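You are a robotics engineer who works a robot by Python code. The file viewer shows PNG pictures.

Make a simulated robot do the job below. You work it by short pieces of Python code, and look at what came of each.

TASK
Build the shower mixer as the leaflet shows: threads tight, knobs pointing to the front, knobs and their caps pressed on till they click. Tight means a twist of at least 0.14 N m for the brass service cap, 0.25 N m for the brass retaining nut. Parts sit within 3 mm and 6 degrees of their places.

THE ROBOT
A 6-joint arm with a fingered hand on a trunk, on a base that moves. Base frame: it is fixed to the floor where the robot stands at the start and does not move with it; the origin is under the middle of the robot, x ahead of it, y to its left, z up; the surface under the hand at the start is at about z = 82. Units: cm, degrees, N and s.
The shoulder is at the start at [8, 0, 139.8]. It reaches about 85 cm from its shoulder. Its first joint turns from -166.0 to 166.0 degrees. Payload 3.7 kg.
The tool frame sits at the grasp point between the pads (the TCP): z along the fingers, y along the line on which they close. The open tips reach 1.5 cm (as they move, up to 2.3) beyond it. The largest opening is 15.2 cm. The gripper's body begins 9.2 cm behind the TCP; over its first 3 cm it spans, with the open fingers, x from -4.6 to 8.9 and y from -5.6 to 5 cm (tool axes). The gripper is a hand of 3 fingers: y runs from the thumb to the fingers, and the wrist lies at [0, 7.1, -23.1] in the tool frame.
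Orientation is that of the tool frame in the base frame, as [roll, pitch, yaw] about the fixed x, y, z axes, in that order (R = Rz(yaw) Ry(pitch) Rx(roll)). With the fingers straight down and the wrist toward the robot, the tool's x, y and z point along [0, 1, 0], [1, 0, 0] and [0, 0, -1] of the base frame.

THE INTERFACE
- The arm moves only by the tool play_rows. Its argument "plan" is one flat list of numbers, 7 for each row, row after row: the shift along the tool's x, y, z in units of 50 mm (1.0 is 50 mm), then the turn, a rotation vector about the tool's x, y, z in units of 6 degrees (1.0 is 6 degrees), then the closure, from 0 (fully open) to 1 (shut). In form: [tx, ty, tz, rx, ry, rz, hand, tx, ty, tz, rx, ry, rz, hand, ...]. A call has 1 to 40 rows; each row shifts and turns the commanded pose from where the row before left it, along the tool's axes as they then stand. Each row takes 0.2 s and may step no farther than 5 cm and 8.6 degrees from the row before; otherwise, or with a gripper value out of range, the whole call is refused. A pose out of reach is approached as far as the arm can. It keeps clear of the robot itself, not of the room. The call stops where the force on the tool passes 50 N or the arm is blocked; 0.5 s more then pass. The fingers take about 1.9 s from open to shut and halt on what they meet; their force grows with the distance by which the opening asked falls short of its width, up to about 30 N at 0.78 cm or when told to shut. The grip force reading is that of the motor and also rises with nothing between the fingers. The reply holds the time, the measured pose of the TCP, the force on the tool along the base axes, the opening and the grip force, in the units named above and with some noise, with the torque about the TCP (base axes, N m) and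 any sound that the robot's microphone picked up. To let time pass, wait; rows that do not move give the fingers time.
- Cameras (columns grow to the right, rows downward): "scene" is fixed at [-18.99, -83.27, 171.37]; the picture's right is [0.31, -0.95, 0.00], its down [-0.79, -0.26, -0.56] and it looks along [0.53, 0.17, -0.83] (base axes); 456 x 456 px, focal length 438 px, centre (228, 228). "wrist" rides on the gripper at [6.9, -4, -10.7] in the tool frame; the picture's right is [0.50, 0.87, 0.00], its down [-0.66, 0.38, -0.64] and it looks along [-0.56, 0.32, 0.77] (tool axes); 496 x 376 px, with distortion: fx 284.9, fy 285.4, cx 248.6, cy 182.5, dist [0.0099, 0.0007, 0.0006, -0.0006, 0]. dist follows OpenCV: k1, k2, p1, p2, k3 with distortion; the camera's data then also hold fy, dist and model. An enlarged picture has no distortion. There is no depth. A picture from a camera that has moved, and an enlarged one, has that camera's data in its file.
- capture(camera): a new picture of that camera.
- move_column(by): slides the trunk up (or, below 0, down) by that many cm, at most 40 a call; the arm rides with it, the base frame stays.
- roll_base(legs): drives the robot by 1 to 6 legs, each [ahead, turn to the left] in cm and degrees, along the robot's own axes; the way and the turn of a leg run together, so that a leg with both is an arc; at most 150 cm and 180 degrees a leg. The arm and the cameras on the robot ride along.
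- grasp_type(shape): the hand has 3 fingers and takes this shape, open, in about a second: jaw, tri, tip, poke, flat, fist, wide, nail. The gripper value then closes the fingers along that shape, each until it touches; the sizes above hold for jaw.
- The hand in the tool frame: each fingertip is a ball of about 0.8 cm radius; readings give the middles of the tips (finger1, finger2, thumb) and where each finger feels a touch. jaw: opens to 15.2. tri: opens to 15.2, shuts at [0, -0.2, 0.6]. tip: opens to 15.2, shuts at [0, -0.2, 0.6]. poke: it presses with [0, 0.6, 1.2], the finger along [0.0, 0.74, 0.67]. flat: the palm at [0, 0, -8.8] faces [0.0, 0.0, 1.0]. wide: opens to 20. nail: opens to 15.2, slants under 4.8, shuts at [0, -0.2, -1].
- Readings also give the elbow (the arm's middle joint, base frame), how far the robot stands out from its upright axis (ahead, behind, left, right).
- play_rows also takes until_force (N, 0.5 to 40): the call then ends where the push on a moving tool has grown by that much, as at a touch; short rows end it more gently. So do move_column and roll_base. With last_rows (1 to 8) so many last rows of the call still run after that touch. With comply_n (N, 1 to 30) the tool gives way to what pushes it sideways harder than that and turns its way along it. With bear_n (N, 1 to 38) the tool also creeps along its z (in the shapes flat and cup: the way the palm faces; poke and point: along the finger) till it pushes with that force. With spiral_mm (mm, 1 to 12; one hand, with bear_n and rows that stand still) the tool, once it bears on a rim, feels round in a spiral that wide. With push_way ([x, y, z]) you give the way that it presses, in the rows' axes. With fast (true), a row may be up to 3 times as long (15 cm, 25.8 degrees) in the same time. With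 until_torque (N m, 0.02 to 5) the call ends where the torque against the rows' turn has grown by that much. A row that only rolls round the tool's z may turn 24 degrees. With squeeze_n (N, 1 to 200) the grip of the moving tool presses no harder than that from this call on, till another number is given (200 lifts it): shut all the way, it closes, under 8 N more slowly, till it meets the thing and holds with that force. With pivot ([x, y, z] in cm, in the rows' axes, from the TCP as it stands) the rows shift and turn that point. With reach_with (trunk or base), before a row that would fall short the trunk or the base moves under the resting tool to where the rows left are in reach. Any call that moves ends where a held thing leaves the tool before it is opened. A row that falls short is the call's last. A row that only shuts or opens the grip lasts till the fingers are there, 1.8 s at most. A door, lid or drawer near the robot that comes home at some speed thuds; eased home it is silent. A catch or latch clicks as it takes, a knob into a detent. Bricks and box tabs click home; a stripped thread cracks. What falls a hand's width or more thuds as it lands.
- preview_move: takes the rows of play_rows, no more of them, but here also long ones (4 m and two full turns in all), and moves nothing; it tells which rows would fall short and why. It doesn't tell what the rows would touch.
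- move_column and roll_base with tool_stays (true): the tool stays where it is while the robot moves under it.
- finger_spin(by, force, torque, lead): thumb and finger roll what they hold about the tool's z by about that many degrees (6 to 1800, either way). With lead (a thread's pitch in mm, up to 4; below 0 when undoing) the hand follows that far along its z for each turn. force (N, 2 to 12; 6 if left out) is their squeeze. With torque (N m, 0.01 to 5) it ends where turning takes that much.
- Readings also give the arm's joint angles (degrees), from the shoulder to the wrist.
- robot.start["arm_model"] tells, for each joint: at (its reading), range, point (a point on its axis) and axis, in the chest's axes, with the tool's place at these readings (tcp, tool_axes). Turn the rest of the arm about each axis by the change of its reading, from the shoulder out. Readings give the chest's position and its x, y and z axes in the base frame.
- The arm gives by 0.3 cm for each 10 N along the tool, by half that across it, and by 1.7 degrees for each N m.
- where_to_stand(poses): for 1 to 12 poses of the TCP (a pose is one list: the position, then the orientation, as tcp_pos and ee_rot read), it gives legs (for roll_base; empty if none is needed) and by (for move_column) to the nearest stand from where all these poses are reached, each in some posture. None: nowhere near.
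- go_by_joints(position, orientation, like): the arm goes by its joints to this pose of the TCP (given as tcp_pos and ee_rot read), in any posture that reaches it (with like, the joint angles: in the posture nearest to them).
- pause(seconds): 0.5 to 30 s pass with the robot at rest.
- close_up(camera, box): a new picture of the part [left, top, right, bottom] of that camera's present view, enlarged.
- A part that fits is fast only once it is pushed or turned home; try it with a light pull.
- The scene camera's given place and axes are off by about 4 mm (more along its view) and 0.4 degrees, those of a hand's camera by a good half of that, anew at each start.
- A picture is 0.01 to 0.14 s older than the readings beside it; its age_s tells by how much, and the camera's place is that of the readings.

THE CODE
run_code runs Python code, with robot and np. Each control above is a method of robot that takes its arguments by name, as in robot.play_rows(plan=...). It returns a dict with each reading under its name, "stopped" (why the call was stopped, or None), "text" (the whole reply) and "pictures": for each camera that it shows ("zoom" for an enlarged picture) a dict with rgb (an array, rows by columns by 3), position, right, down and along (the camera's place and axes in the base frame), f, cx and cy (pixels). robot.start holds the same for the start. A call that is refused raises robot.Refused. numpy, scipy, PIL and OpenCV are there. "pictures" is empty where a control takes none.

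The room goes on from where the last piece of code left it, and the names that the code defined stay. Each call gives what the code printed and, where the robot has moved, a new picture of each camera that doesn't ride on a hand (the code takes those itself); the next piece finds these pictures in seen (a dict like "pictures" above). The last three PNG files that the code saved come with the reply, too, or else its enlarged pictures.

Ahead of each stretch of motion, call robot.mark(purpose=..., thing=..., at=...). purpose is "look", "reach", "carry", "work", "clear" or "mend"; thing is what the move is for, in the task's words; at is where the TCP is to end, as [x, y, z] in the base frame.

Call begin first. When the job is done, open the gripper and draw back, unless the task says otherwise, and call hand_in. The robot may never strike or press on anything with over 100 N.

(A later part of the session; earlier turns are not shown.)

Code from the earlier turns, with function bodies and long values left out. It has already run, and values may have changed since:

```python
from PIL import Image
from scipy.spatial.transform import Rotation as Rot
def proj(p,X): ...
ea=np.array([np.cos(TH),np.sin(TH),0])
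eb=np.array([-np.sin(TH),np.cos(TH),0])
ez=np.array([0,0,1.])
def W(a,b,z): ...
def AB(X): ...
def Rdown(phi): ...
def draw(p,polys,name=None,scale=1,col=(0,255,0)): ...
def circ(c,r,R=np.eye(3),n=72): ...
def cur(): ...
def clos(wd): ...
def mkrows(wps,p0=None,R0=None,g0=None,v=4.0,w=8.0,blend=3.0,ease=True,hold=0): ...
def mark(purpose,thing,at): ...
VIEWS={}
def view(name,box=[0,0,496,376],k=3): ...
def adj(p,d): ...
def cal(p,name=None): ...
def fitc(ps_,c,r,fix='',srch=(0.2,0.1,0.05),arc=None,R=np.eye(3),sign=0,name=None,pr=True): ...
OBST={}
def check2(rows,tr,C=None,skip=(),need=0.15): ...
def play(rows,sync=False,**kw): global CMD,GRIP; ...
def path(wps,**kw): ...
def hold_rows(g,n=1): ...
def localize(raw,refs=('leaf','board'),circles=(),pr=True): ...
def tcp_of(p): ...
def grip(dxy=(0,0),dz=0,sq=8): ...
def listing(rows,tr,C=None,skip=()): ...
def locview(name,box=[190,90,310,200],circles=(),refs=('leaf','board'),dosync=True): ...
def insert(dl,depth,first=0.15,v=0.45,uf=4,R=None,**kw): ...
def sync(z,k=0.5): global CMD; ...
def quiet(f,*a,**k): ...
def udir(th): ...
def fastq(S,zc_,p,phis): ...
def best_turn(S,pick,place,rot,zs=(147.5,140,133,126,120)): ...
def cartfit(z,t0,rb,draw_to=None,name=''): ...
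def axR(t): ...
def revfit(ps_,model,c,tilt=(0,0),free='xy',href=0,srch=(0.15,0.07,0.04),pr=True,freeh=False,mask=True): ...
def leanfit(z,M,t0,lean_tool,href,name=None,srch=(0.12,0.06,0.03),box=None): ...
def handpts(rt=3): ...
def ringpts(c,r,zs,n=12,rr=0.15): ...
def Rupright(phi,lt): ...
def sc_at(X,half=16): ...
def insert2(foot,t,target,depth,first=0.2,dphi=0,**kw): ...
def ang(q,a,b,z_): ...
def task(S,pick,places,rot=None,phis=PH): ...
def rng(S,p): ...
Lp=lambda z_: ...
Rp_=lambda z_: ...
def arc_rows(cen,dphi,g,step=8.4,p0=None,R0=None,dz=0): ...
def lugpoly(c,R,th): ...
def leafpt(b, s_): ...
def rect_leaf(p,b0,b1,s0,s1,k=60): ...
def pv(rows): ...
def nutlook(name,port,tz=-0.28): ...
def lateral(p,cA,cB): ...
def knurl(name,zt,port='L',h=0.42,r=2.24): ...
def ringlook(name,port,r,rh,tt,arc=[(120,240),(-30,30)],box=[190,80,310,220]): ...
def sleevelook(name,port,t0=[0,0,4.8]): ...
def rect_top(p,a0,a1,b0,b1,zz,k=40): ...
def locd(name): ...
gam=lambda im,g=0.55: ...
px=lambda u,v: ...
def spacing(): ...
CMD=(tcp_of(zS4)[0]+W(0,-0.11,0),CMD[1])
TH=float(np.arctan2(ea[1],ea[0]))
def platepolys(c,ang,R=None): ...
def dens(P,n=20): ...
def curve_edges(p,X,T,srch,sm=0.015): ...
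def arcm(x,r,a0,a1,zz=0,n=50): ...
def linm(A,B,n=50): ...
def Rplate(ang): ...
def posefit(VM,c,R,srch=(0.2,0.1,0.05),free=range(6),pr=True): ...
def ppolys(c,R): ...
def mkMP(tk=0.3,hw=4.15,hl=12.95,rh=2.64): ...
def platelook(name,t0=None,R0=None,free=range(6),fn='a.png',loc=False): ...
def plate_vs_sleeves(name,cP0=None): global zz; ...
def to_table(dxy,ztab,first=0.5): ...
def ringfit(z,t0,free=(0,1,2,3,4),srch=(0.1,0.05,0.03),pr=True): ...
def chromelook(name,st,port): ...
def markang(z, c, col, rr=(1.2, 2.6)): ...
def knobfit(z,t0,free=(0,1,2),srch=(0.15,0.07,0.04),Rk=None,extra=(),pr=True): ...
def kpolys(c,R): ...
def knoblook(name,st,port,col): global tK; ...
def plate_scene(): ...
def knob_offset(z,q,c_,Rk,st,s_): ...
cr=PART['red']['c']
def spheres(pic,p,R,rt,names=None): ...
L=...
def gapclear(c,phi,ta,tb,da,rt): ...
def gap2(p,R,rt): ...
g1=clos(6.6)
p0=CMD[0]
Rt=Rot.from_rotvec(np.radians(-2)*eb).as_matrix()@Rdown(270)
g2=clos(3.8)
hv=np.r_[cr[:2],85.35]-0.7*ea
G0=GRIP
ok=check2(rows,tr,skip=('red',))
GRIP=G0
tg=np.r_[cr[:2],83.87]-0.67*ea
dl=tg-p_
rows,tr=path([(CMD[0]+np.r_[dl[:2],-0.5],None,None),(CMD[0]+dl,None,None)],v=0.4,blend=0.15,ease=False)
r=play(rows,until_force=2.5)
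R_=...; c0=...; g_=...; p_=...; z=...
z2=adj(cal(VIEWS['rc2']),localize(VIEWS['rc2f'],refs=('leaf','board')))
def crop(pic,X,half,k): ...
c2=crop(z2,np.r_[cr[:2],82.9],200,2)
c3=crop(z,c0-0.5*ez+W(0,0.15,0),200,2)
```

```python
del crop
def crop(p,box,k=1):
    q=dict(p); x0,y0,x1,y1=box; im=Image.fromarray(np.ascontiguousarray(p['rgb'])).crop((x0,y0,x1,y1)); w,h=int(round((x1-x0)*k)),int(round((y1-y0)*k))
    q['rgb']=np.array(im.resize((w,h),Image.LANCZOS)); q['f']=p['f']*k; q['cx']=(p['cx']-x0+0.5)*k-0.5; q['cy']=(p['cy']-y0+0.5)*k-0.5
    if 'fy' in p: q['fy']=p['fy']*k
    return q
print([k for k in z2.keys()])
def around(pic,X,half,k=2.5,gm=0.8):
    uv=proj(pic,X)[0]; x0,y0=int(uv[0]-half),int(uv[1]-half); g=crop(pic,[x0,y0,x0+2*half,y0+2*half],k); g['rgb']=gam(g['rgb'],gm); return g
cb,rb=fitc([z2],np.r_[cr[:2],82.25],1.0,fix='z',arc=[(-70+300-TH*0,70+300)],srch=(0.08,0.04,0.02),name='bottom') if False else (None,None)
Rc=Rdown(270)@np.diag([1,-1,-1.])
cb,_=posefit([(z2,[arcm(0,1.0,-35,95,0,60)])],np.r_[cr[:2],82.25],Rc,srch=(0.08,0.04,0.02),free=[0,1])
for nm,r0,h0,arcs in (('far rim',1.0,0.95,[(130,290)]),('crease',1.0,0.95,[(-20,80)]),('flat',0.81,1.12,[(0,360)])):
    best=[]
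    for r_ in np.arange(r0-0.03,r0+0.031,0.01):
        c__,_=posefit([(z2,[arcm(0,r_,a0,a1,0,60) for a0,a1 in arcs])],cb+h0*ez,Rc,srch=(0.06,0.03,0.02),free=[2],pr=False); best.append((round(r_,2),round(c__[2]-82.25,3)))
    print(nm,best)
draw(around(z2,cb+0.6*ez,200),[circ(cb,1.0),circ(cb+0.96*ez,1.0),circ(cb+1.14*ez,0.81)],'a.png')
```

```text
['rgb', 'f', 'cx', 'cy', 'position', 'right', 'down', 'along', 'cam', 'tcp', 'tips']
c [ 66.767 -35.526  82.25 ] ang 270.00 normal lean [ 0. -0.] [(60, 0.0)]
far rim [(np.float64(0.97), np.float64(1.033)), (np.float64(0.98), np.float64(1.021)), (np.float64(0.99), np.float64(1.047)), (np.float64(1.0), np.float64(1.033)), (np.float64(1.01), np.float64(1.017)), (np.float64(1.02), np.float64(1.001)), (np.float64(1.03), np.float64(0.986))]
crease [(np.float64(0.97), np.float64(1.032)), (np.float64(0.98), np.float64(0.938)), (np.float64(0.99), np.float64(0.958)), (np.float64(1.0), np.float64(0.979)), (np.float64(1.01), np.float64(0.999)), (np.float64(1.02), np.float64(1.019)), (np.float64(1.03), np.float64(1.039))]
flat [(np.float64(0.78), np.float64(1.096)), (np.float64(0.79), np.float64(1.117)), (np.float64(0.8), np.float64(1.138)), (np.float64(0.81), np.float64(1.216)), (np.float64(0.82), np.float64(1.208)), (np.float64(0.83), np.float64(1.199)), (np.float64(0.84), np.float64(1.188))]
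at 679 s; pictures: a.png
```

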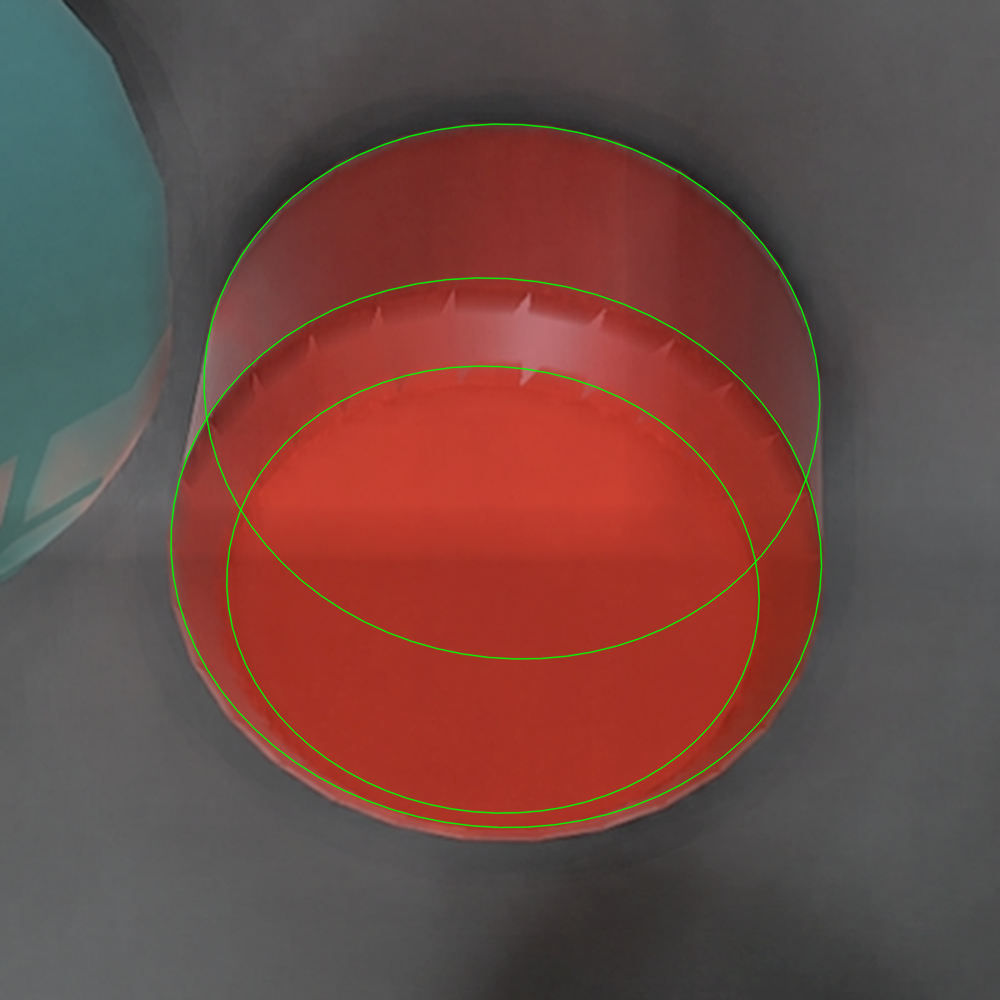

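```python
def cpolys(c,R): return [circ(c+R[:,2]*h,r_,R) for h,r_ in ((0,1.0),(1.0,1.0),(1.2,0.8))]
def capfit(z,t0,free=(0,1,2),srch=(0.1,0.05,0.025),Rk=None,extra=(),bottom=True):
    p_,R_=tcp_of(z); Rr=R_@np.diag([1,-1,-1.]) if Rk is None else Rk
    M=[arcm(0,1.0,8,52,0,30)]*bottom+[arcm(0,1.0,8,52,0.99,20),arcm(0,1.0,128,168,1.02,30),arcm(0,1.0,252,292,1.02,30),arcm(0,0.8,110,185,1.2,20),arcm(0,0.8,235,310,1.2,20)]
    c,R=posefit([(z,M)]+list(extra),p_+R_@np.array(t0,float),Rr,srch=srch,free=free); return c,R,R_.T@(c-p_)
p_,R_=tcp_of(z); t0=R_.T@(np.r_[c0[:2],82.25]+W(-0.1,0.2,0)-p_)
for fr in ((0,1),(0,1,2),(0,1,3,4),(0,1,2,3,4)):
    cc,Rcc,tC=capfit(z,t0,free=fr,Rk=Rc); print('   in tool',tC)
    if fr==(0,1): draw(around(z,cc+0.6*ez,200),cpolys(cc,Rcc),'a.png')
draw(around(z,cc+0.6*ez,200),cpolys(cc,Rcc),'b.png')
q=sc_at(cc+0.6*ez,10); g_=dict(q); g_['rgb']=gam(q['rgb'],0.8); draw(g_,cpolys(cc,Rcc),'c.png',1.5)
```

```text
c [ 66.001 -35.371  82.25 ] ang 270.00 normal lean [ 0. -0.] [(30, 0.005), (20, -0.002), (30, 0.002), (30, 0.005), (19, 0.002), (20, 0.003)]
   in tool [-0.23  0.21  1.6 ]
c [ 66.023 -35.414  82.326] ang 270.00 normal lean [ 0. -0.] [(30, 0.001), (20, -0.003), (30, -0.004), (30, -0.004), (14, 0.007), (20, 0.005)]
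   in tool [-0.18  0.19  1.53]
c [ 65.967 -35.378  82.25 ] ang 270.04 normal lean [2.543 1.218] [(30, 0.012), (20, 0.001), (29, 0.001), (30, 0.001), (19, 0.007), (20, 0.004)]
   in tool [-0.22  0.24  1.6 ]
c [ 65.995 -35.437  82.326] ang 270.05 normal lean [2.671 2.033] [(30, 0.0), (20, 0.001), (28, -0.001), (30, -0.001), (20, 0.007), (20, 0.005)]
   in tool [-0.16  0.21  1.53]
at 679 s; pictures: a.png, b.png, c.png
```

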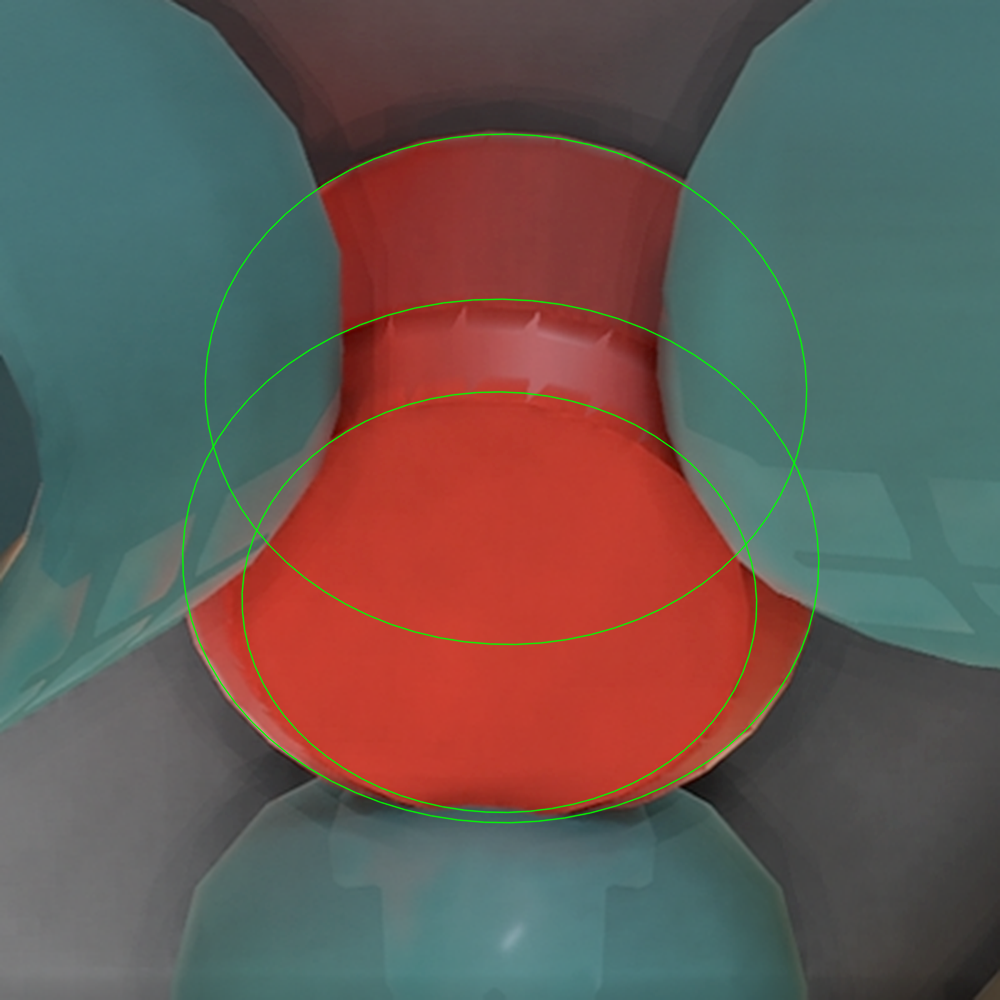

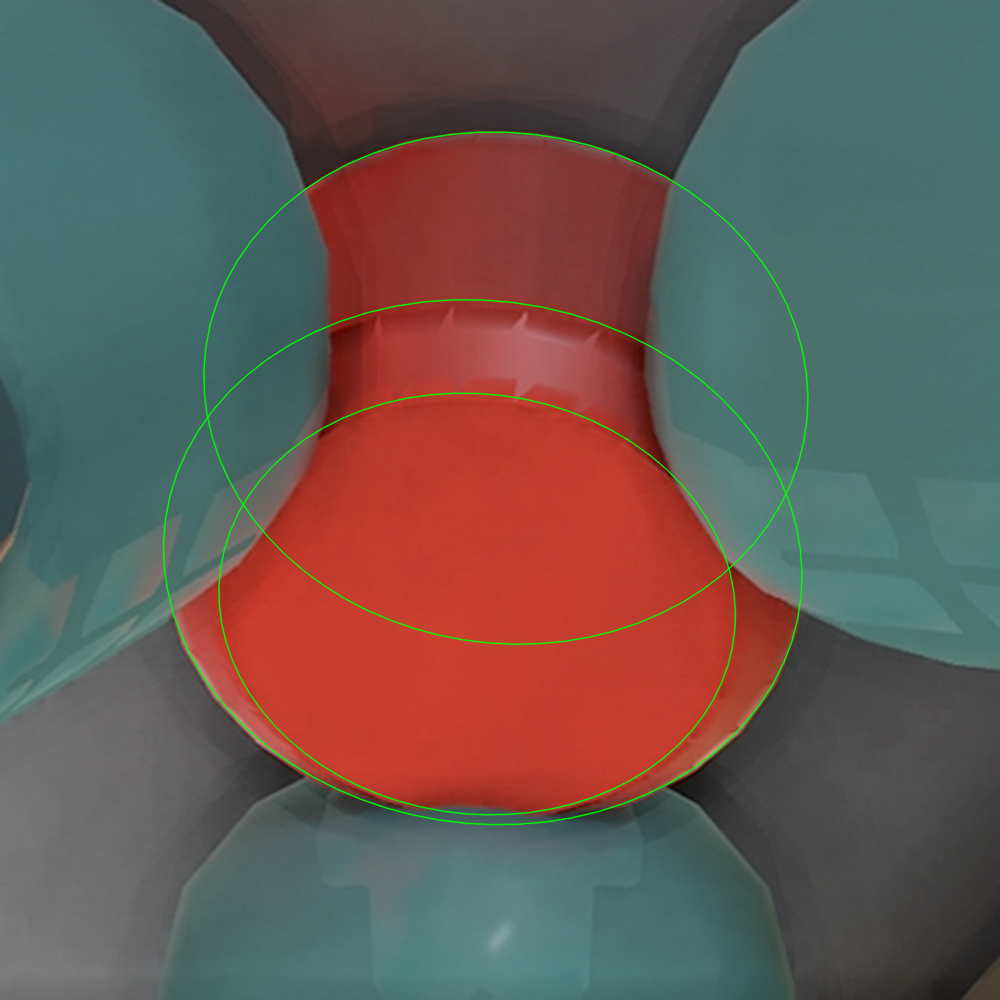

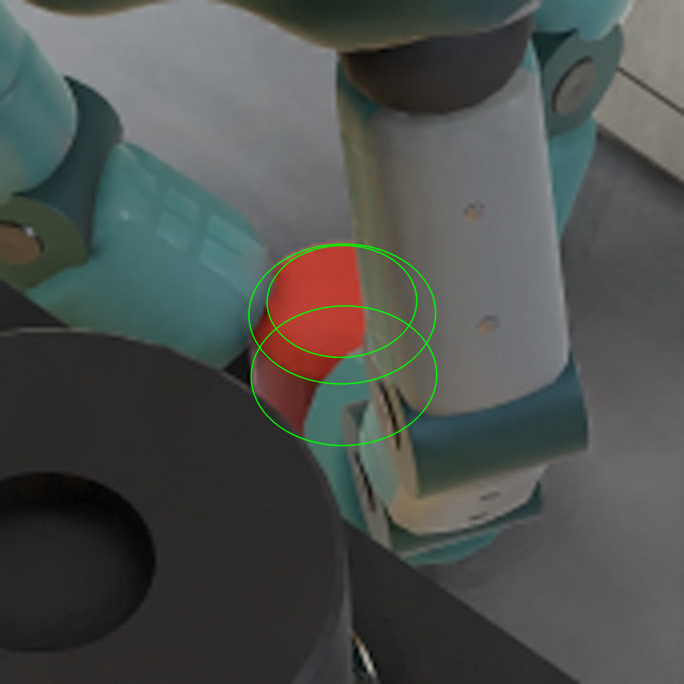

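```python
OBST.pop('red'); tC=np.array([-0.18,0.2,1.56]); HELD=1.6; HP=ringpts(tC[:2],1.0,[1.56])
KL=W(55.68,-33.55,94.62)
sync(z)
p0=CMD[0]; hov=KL+0.5*ez-Rt@tC
rows,tr=path([(p0+1.2*ez,None,None)],v=0.6,ease=False)
r2,t2=mkrows([(np.r_[p0[:2],98.3]-0.6*ea,Rt,None),(hov+1.6*ez,Rt,None),(hov,Rt,None)],*tr[-1],v=3.0,blend=2.5)
rows=np.vstack([rows,r2]); tr=tr+t2
ok=check2(rows,tr,skip=('table',)); listing(rows,tr,skip=('table',))
if ok:
    mark('carry','red cap',hov-0.7*ez); play(rows)
    z,f=locview('rc4',[190,60,310,190],dosync=False)
    cc,Rcc,tC=capfit(z,tC,free=(0,1,2,3,4)); print('in tool',tC)
    ex=[circ(KL,1.04),circ(KL-0.12*ez,2.8)]
    draw(around(z,cc+0.2*ez,330,1.5,0.6),cpolys(cc,Rcc)+ex,'a.png')
    q=sc_at(cc,14); g_=dict(q); g_['rgb']=gam(q['rgb'],0.6); draw(g_,cpolys(cc,Rcc)+ex,'b.png',2)
```

```text
sync by [ 0.11 -0.01 -0.03] [ 0.09 -0.11  0.04]
  rows 12 joint margin (11.0, array([ -61.,    5.,    0.,  121.,  -16.,  -86., -161.])) clear (0.44, 'held-knobOnL') elbow z 107 | every row is in reach
[ 66.15 -35.6   84.46] 270 m 19 [  97.  -59. -153.] (0.54, 'th-leaflet')
[ 66.15 -35.6   85.06] 270 m 18 [  98.  -61. -154.] (0.84, 'th-leaflet')
[ 66.11 -35.6   85.98] 270 m 17 [ 100.  -63. -155.] (1.34, 'th-leaflet')
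[ 65.99 -35.6   88.59] 270 m 16 [ 106.  -68. -156.] (2.67, 'f2-plateOn')
[ 65.86 -35.6   91.54] 270 m 14 [ 111.  -74. -158.] (3.35, 'f1tip-plateOn')
[ 65.73 -35.6   94.48] 270 m 12 [ 116.  -80. -160.] (4.43, 'f2tip-knobOnL')
[ 65.35 -35.55  97.16] 270 m 11 [ 121.  -86. -161.] (4.95, 'f2tip-knobOnL')
[ 63.5  -35.21  98.28] 270 m 12 [ 125.  -90. -160.] (4.14, 'f2tip-knobOnL')
[ 60.62 -34.65  98.29] 270 m 14 [ 130.  -92. -158.] (2.36, 'held-knobOnL')
[ 57.73 -34.1   98.29] 270 m 13 [ 134.  -93. -154.] (2.04, 'held-knobOnL')
[ 55.83 -33.73  97.61] 270 m 12 [ 135.  -93. -151.] (1.36, 'held-knobOnL')
[ 55.83 -33.73  96.69] 270 m 14 [ 133.  -91. -150.] (0.44, 'held-knobOnL')
t 682.2 tcp(ab) [ 55.7 -33.6  96.6] phi 269.8 tilt [ 1.8  -0.21] F(ab) [0.43 0.51 0.  ] Tq [-0.03, 0.01, 0.0] w 1.65 gf 6.2 stop: None
    fingertips: [[1.38, 0.68, 0.63], [-1.52, 0.94, 0.63], [-0.01, -1.43, 0.62]] | touch: [[0.67, 0.36, 0.63], [-0.99, 0.59, 0.76], [0.01, -0.85, 0.81]] | joint angles: [-75.5, -7.3, 0.0, 133.3, -24.5, -90.8, -150.1] | joints allow a turn about the tool's z of: [40.0, -20.0]
    meas-cmd [-0.13  0.13 -0.09] [-0.1   0.26 -0.2 ]
loc d [ 0.046 -0.017 -0.044 -0.023 -0.052  0.009] sd [0.078 0.081 0.072 0.133 0.126 0.135] [(42, 0.003)]
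c [ 55.626 -33.589  95.05 ] ang 270.15 normal lean [0.688 5.49 ] [(30, 0.001), (19, -0.001), (27, -0.002), (30, -0.003), (20, 0.003), (20, 0.003)]
in tool [-0.13  0.18  1.52]
at 682 s; pictures: scene, a.png, b.png
```

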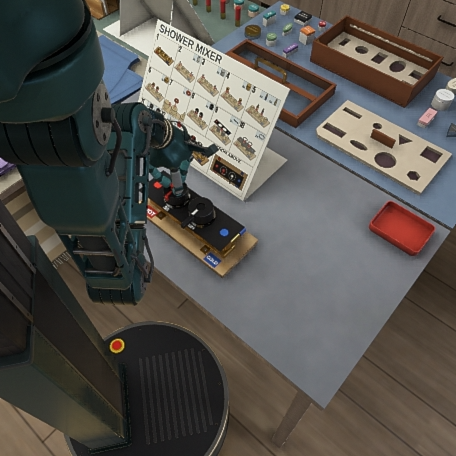

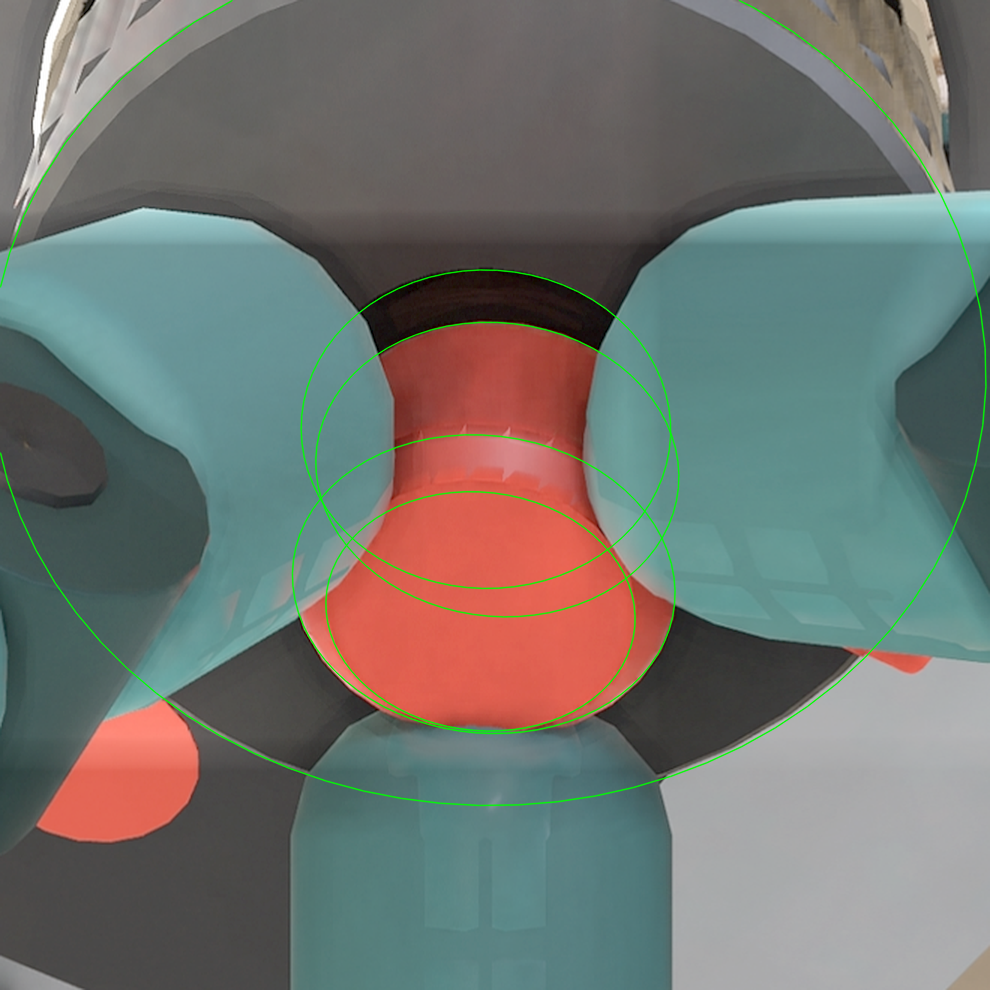

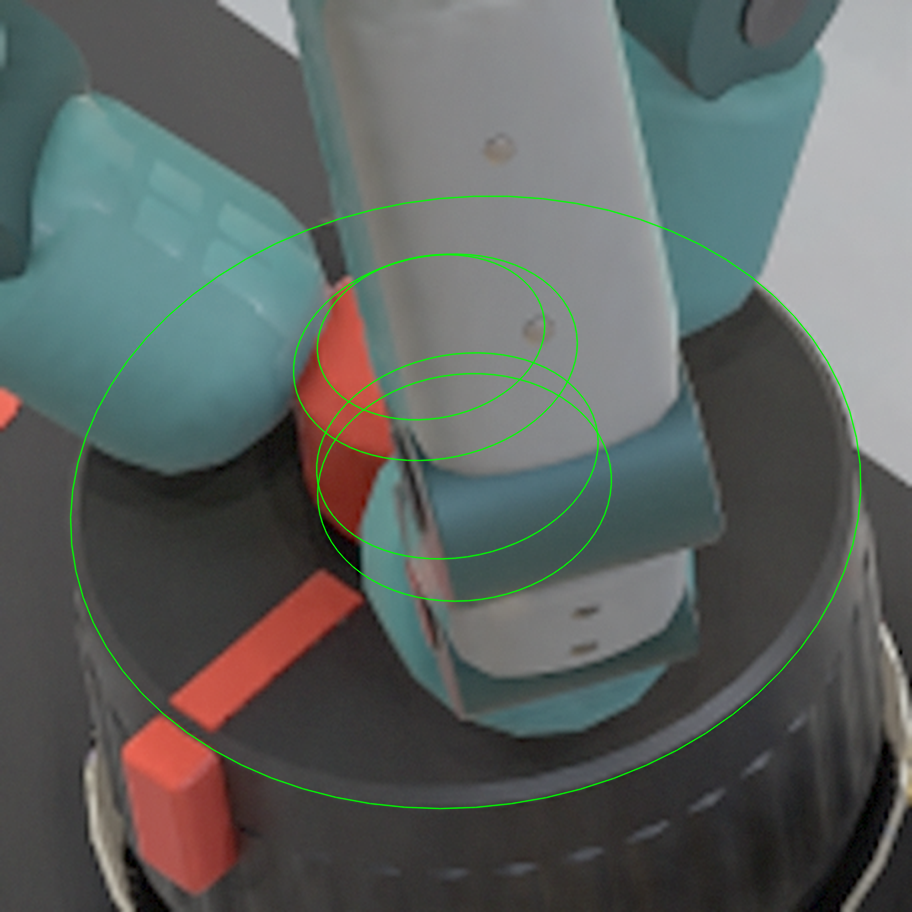

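```python
zb=adj(cal(view('rc4b',[165,35,335,215],k=6)),localize(VIEWS['rc4f'],refs=('leaf','board')))
Rz_=Rdown(270)@np.diag([1,-1,-1.])
def aq(q,c,R): cam=R.T@(q['position']-c); return np.degrees(np.arctan2(cam[1],cam[0]))
a0=aq(q,KL,Rz_); print(a0)
Mw=[arcm(0,1.04,5,55,0,30),arcm(0,2.8,160,188,-0.12,25),arcm(0,2.8,232,258,-0.12,25),arcm(0,2.68,-25,85,0,50)]
Ms=[arcm(0,2.8,a0+85,a0+125,-0.12,30),arcm(0,2.8,a0+270,a0+285,-0.12,15),arcm(0,2.68,a0-20,a0+70,0,40)]
kw,_=posefit([(zb,Mw)],KL,Rz_,srch=(0.07,0.04,0.03),free=[0,1,2])
kw2,_=posefit([(zb,Mw)],KL,Rz_,srch=(0.07,0.04,0.03),free=[0,1])
ks,_=posefit([(q,Ms)],KL,Rz_,srch=(0.07,0.04,0.03),free=[0,1])
draw(around(zb,cc+0.2*ez,450,1.1,0.6),[circ(kw,1.04),circ(kw-0.12*ez,2.8),circ(kw,2.68)],'a.png')
q2=sc_at(cc+0.5*ez,7); g_=dict(q2); g_['rgb']=gam(q2['rgb'],0.6); Image.fromarray(g_['rgb']).resize((912,912),Image.LANCZOS).save('c.png')
q3=dict(q2); q3['position']=q2['position']+(kw-ks)
Mc=[linm([np.cos(np.radians(a0-90)),np.sin(np.radians(a0-90)),0.1],[np.cos(np.radians(a0-90)),np.sin(np.radians(a0-90)),0.6]),arcm(0,1.0,a0-85,a0-45,0,25)]
for fr in ((0,1,2),(0,1,2,3,4)):
    cc,Rcc,tC=capfit(z,tC,free=fr,extra=[(q3,Mc)],Rk=Rz_); print('in tool',tC,'foot-recess',AB(cc-kw))
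g_=dict(q3); g_['rgb']=gam(q3['rgb'],0.6); draw(g_,cpolys(cc,Rcc)+[circ(kw,1.04)],'b.png',2)
```

```text
loc d [ 0.046 -0.017 -0.044 -0.023 -0.052  0.009] sd [0.078 0.081 0.072 0.133 0.126 0.135] [(42, 0.003)]
-38.51301849386521
c [ 55.696 -33.558  94.599] ang 270.00 normal lean [ 0. -0.] [(30, -0.011), (20, -0.01), (23, 0.0), (50, 0.002)]
c [ 55.706 -33.562  94.62 ] ang 270.00 normal lean [ 0. -0.] [(30, -0.01), (20, -0.016), (23, -0.003), (50, 0.002)]
c [ 55.656 -33.543  94.62 ] ang 270.00 normal lean [ 0. -0.] [(27, -0.001), (10, -0.006), (38, 0.0)]
c [ 55.63  -33.523  95.03 ] ang 270.00 normal lean [ 0. -0.] [(30, 0.001), (20, -0.0), (29, -0.005), (30, -0.002), (17, 0.009), (20, 0.003), (50, 0.0), (25, -0.001)]
in tool [-0.2   0.18  1.54] foot-recess [-0.07  0.04  0.43]
c [ 55.611 -33.57   95.03 ] ang 270.06 normal lean [1.326 5.064] [(30, 0.004), (20, -0.003), (26, -0.001), (30, -0.002), (20, 0.001), (20, 0.004), (50, -0.001), (25, -0.002)]
in tool [-0.15  0.2   1.54] foot-recess [-0.09 -0.01  0.43]
at 682 s; pictures: a.png, c.png, b.png
```

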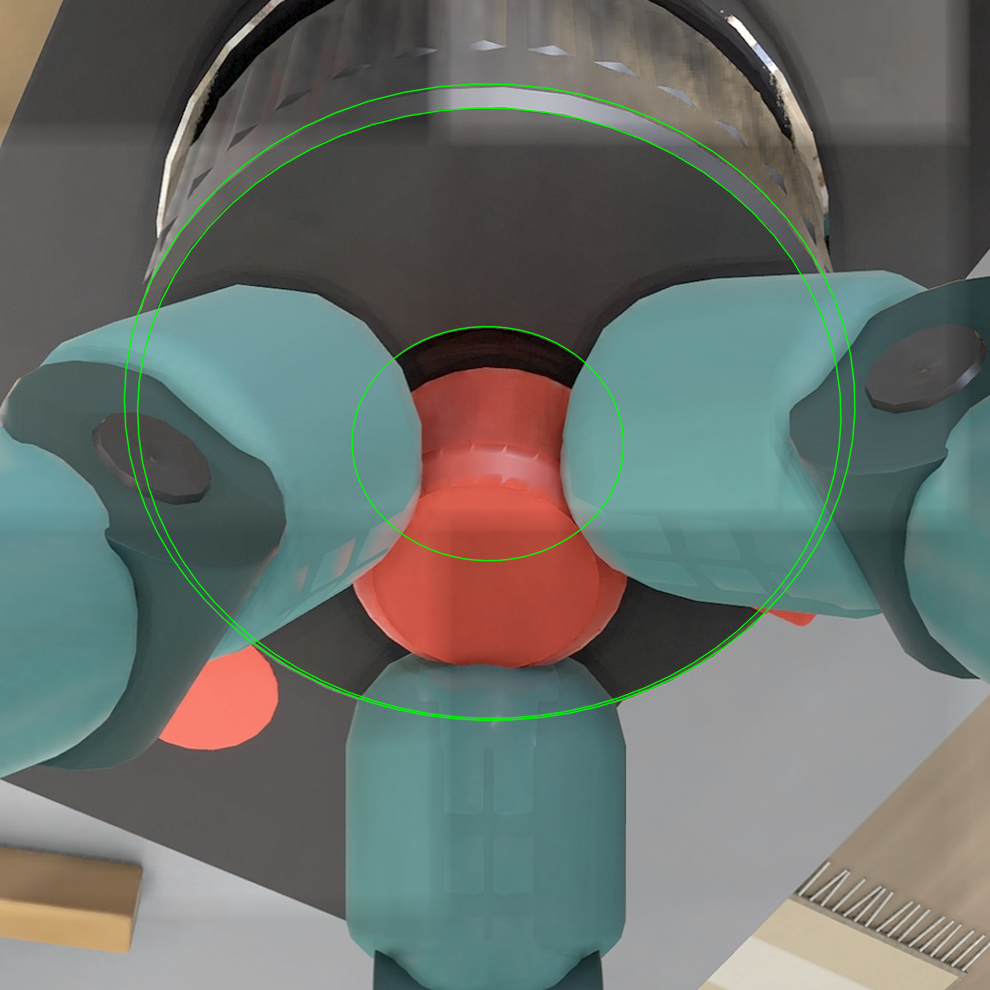

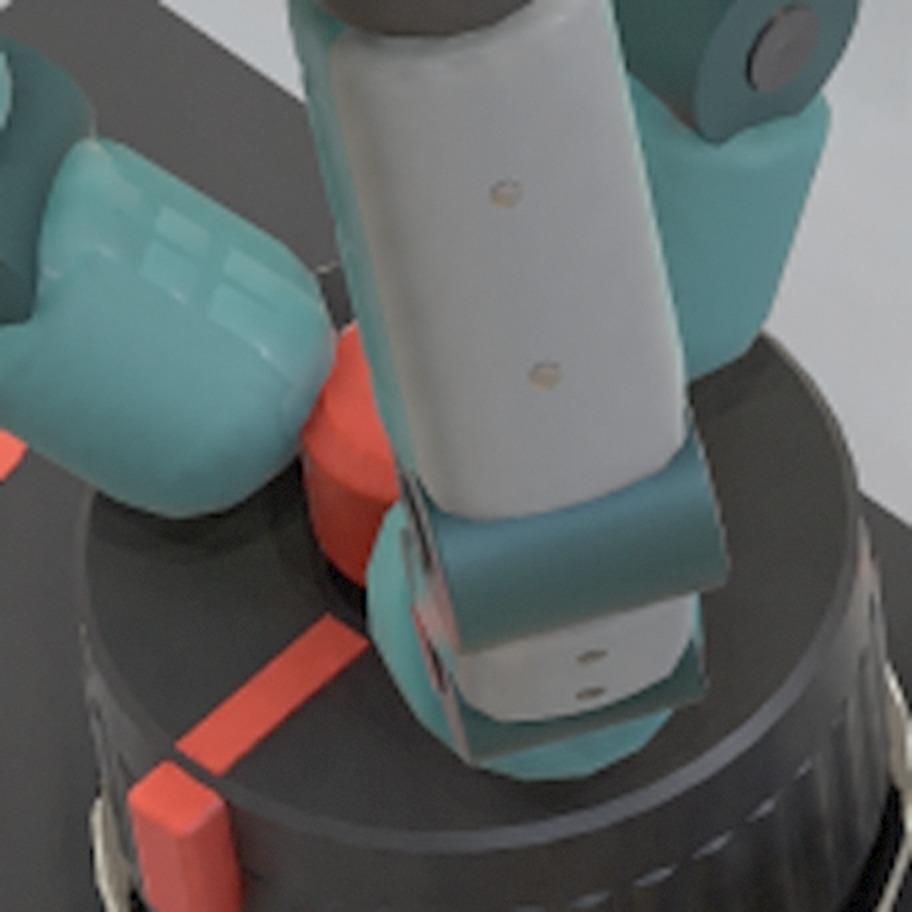

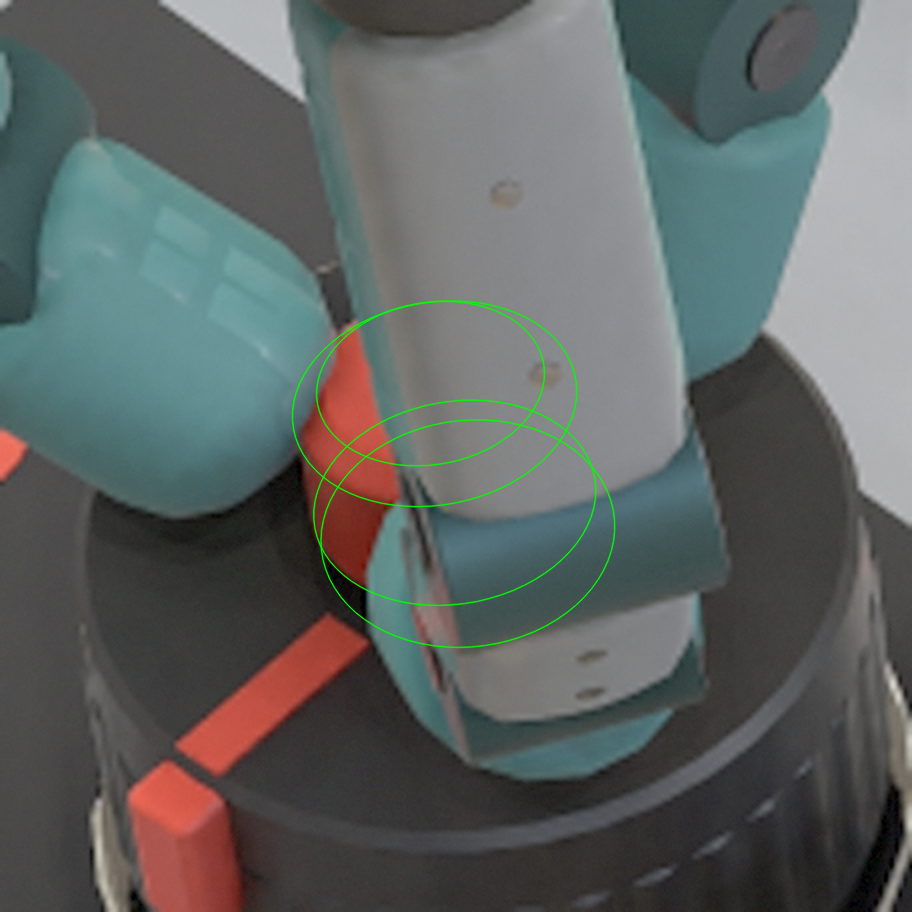

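```python
r=insert(W(0.085,0.0,0),1.1,first=0.15,v=0.2,uf=3)
z,f=locview('rc5',[165,45,335,215],dosync=False)
kw,_=posefit([(z,Mw[1:])],kw,Rz_,srch=(0.07,0.04,0.03),free=[0,1,2])
cc,Rcc,tC=capfit(z,tC,free=(0,1,2,3,4),bottom=False,Rk=Rcc); print('in tool',tC,'foot-recess',AB(cc-kw))
draw(around(z,cc+0.2*ez,300,1.6,0.6),cpolys(cc,Rcc)[1:]+[circ(kw,1.04)],'a.png')
q2=sc_at(cc+0.5*ez,7); Image.fromarray(gam(q2['rgb'],0.6)).resize((800,800),Image.LANCZOS).save('c.png')
```

```text
shift [0.09 0.   0.  ] rows 1 5
t 683.9 tcp(ab) [ 55.78 -33.65  96.  ] phi 269.8 tilt [ 1.8  -0.21] F(ab) [-0.67  0.04  1.1 ] Tq [-0.04, 0.03, 0.0] w 1.56 gf 4.8 stop: stopped in row 6: the force on the tool changed by as much as was asked; the commanded pose now lies on the row's line, as far along as the tool got
    fingertips: [[1.38, 0.68, 0.63], [-1.52, 0.94, 0.63], [-0.01, -1.43, 0.62]] | touch: [[0.91, 0.47, 0.78], [-0.91, 0.6, 0.68], [-0.01, -0.88, 0.82]] | joint angles: [-75.2, -7.6, 0.0, 132.2, -24.4, -89.4, -149.7] | joints allow a turn about the tool's z of: [40.0, -20.0] | stopped in row 6: the force on the tool changed by as much as was asked; the commanded pose now lies on the row's line, as far along as the tool got
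    meas-cmd [-0.13  0.08  0.41] [-0.1   0.26 -0.2 ]
loc d [-0.084  0.     0.     0.116 -0.002 -0.083] sd [0.077 0.081 0.069 0.134 0.128 0.14 ] [(40, 0.004)]
c [ 55.683 -33.572  94.626] ang 270.00 normal lean [ 0. -0.] [(21, -0.005), (24, 0.001), (44, -0.0)]
c [ 55.653 -33.526  94.372] ang 270.12 normal lean [2.097 4.339] [(20, -0.0), (29, -0.001), (30, -0.001), (18, 0.004), (20, 0.001)]
in tool [-0.23  0.25  1.65] foot-recess [-0.03  0.05 -0.25]
at 684 s; pictures: scene, a.png, c.png
```

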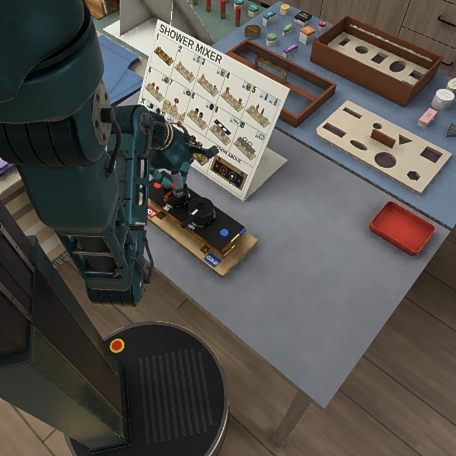

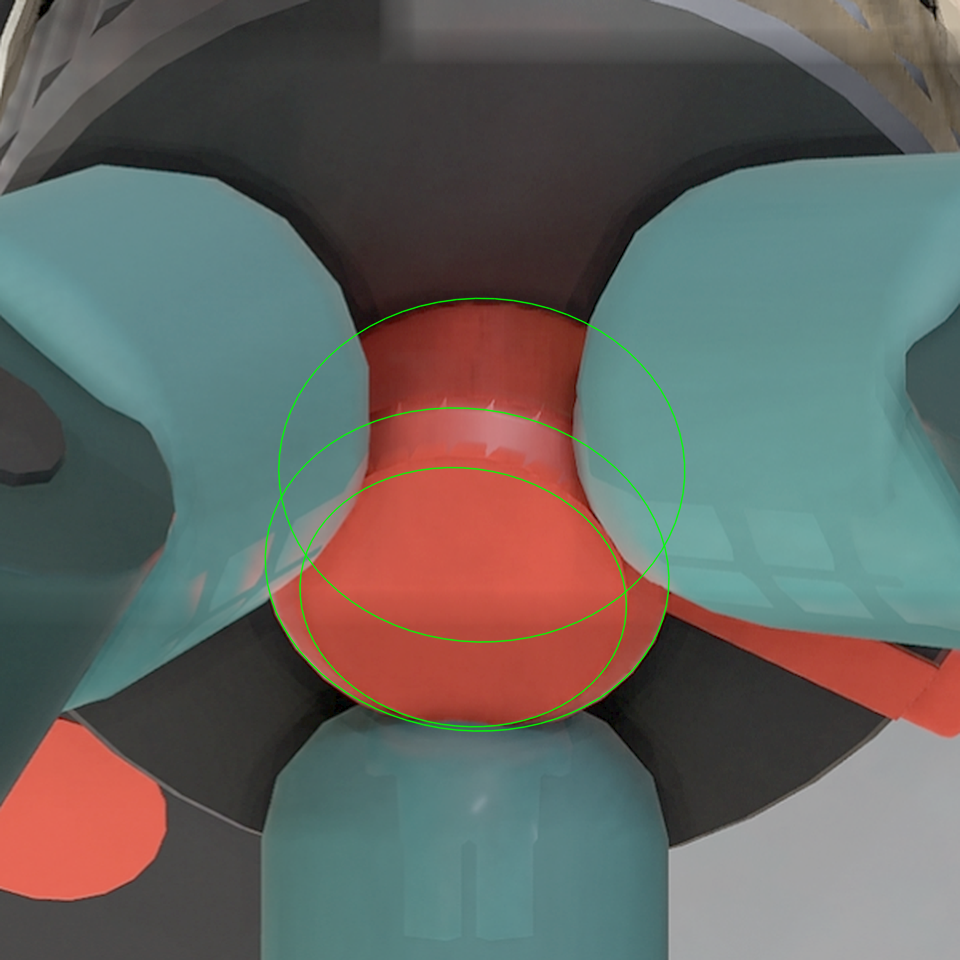

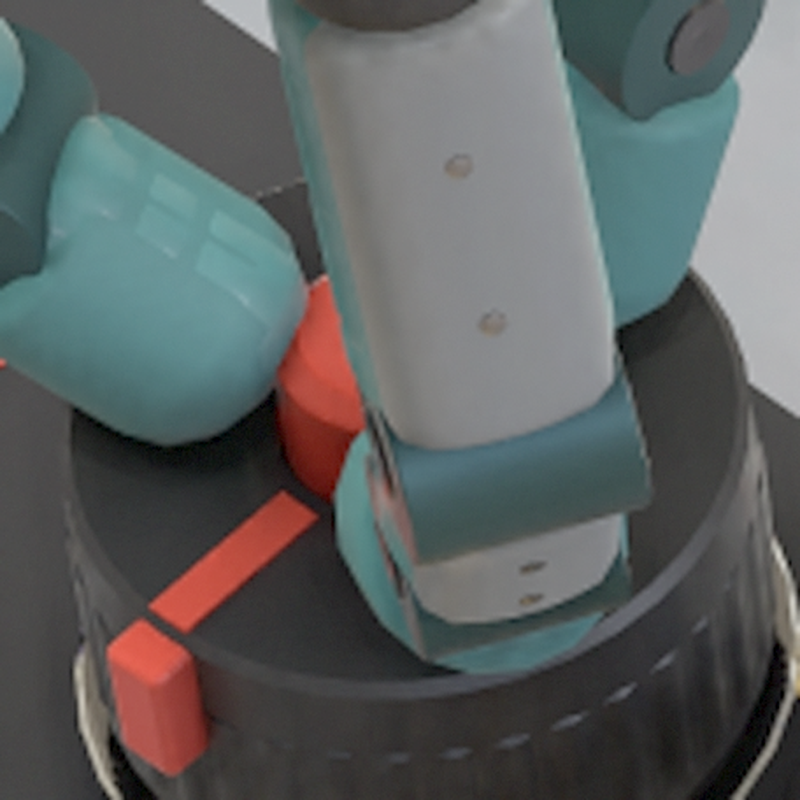

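```python
HELD=None; HP=None
p_,R_=tcp_of(z); print(AB(p_))
off=CMD[0]-p_
mark('work','red cap',np.r_[kw[:2],96.6])
g3=clos(2.7)
play(hold_rows(g3))
pp=np.r_[kw[:2],97.35]+off
rows,tr=path([(CMD[0]+0.7*ez,None,g3),(pp,Rdown(270),g3)],v=1.0,blend=0.3)
play(rows)
z,f=locview('rc6',[165,45,335,215],dosync=False); p_,R_=tcp_of(z); print(AB(p_))
Mk=[arcm(0,2.8,150,188,-0.12,25),arcm(0,2.8,232,270,-0.12,25),arcm(0,2.68,-25,85,0,50)]
kw,_=posefit([(z,Mk)],kw,Rz_,srch=(0.07,0.04,0.03),free=[0,1,2])
cc,Rcc,t_=capfit(z,R_.T@(kw-0.35*ez-p_),free=(0,1,2,3,4),bottom=False,Rk=Rz_,srch=(0.15,0.07,0.03)); print('foot-recess',AB(cc-kw))
draw(around(z,cc+0.5*ez,300,1.6,0.6),cpolys(cc,Rcc)[1:]+[circ(kw,1.04)],'a.png')
q2=sc_at(cc+0.5*ez,7); Image.fromarray(gam(q2['rgb'],0.6)).resize((800,800),Image.LANCZOS).save('c.png')
```

```text
[ 55.85 -33.75  96.03]
t 685.2 tcp(ab) [ 55.82 -33.53  96.03] phi 269.8 tilt [ 1.8  -0.11] F(ab) [ 0.56  0.46 -0.5 ] Tq [0.01, 0.0, 0.02] w 2.57 gf 0.1 stop: None
    mean force: [-0.24, -0.09, 0.62] | fingertips: [[1.8, 1.03, 0.57], [-1.89, 1.13, 0.66], [0.0, -1.95, 0.58]] | touch: [[1.4, 1.38, 1.55], -, -] | joint angles: [-75.2, -7.5, 0.0, 132.0, -24.4, -89.4, -149.6] | joints allow a turn about the tool's z of: [40.0, -20.0]
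    meas-cmd [0.04 0.11 0.03] [ 0.09 -0.04  0.  ]
t 686.1 tcp(ab) [ 55.8  -33.61  97.44] phi 270.3 tilt [-0.   0.2] F(ab) [-0.33  0.51 -1.1 ] Tq [0.03, 0.01, 0.03] w 2.68 gf 0.1 stop: None
    fingertips: [[1.8, 1.03, 0.57], [-1.89, 1.13, 0.66], [0.07, -2.11, 0.57]] | joint angles: [-74.2, -5.3, 0.0, 133.9, -22.4, -94.2, -152.1] | joints allow a turn about the tool's z of: [40.0, -20.0]
    meas-cmd [ 0.18 -0.14  0.12] [ 0.18 -0.08  0.3 ]
loc d [-0.083 -0.017 -0.088  0.037 -0.158 -0.092] sd [0.082 0.095 0.076 0.146 0.127 0.147] [(32, 0.003)]
[ 55.73 -33.56  97.38]
c [ 55.677 -33.557  94.598] ang 270.00 normal lean [ 0. -0.] [(17, -0.007), (19, 0.004), (50, -0.0)]
c [ 55.665 -33.474  94.326] ang 270.00 normal lean [-1.381  2.223] [(20, -0.0), (30, -0.002), (25, -0.001), (20, 0.004), (20, 0.008)]
foot-recess [-0.01  0.08 -0.27]
at 686 s; pictures: scene, a.png, c.png
```

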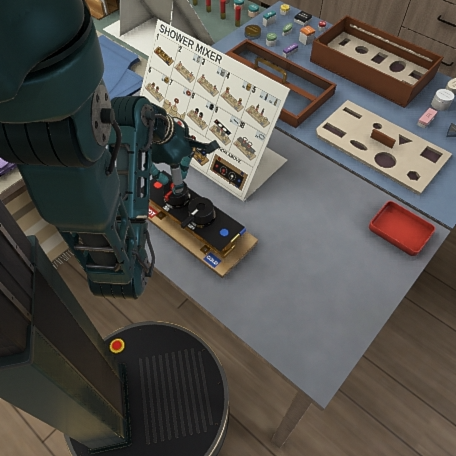

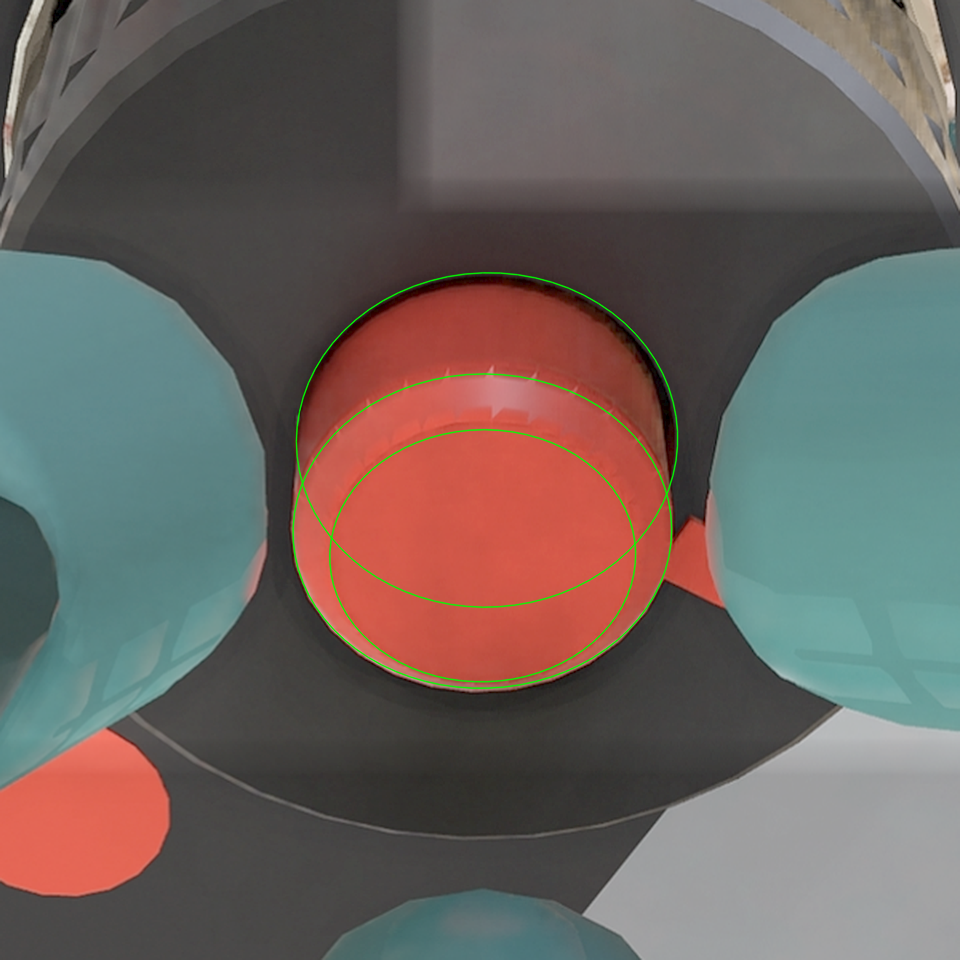

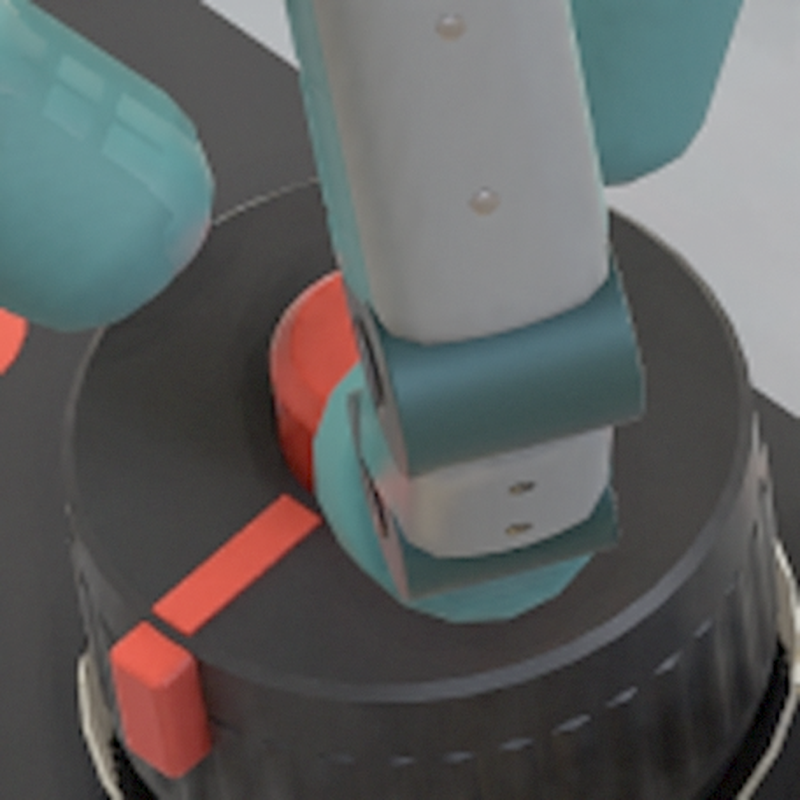

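```python
play(hold_rows(1.0),squeeze_n=15)
dl=np.r_[(kw-p_)[:2],0]
r=insert(dl,1.5,first=0.25,v=0.2,uf=9)
z,f=locview('rc7',[165,45,335,215],dosync=False); p_,R_=tcp_of(z); print(AB(p_))
Image.fromarray(around(z,kw+0.5*ez,300,1.4,0.6)['rgb']).save('a.png')
q2=sc_at(cc+0.5*ez,7); Image.fromarray(gam(q2['rgb'],0.6)).resize((800,800),Image.LANCZOS).save('c.png')
```

```text
t 687.6 tcp(ab) [ 55.77 -33.64  97.42] phi 270.2 tilt [-0.   0.1] F(ab) [ 0.9  -0.81 -0.8 ] Tq [-0.02, 0.0, 0.03] w 0.0 gf 11.6 stop: None
    mean force: [-0.19, -0.06, 0.25] | fingertips: [[0.68, 0.34, 0.77], [-0.81, 0.41, 0.69], [0.06, -0.72, 0.84]] | joint angles: [-74.1, -5.3, 0.0, 133.9, -22.4, -94.2, -152.1] | joints allow a turn about the tool's z of: [40.0, -20.0]
    meas-cmd [ 0.15 -0.17  0.1 ] [ 0.09 -0.04  0.2 ]
  shift [-0.05  0.01  0.  ] rows 1 7
t 689.1 tcp(ab) [ 55.69 -33.31  97.07] phi 270.3 tilt [-0.1  0.1] F(ab) [ 0.   -0.76 -0.2 ] Tq [0.02, 0.03, 0.03] w 0.0 gf 14.5 stop: stopped in row 5: the force on the tool changed by as much as was asked; the commanded pose now lies on the row's line, as far along as the tool got
    fingertips: [[0.65, 0.28, 0.72], [-0.55, 0.36, 0.56], [0.01, -0.63, 0.67]] | joint angles: [-74.4, -5.5, 0.0, 133.3, -22.5, -93.5, -151.6] | joints allow a turn about the tool's z of: [40.0, -20.0] | heard: snap | stopped in row 5: the force on the tool changed by as much as was asked; the commanded pose now lies on the row's line, as far along as the tool got
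    meas-cmd [0.12 0.16 1.25] [0.13 0.05 0.3 ]
loc d [-0.027 -0.018  0.042  0.083 -0.007  0.079] sd [0.082 0.088 0.077 0.14  0.128 0.144] [(32, 0.003)]
[ 55.72 -33.44  97.  ]
at 689 s; pictures: scene, a.png, c.png
```

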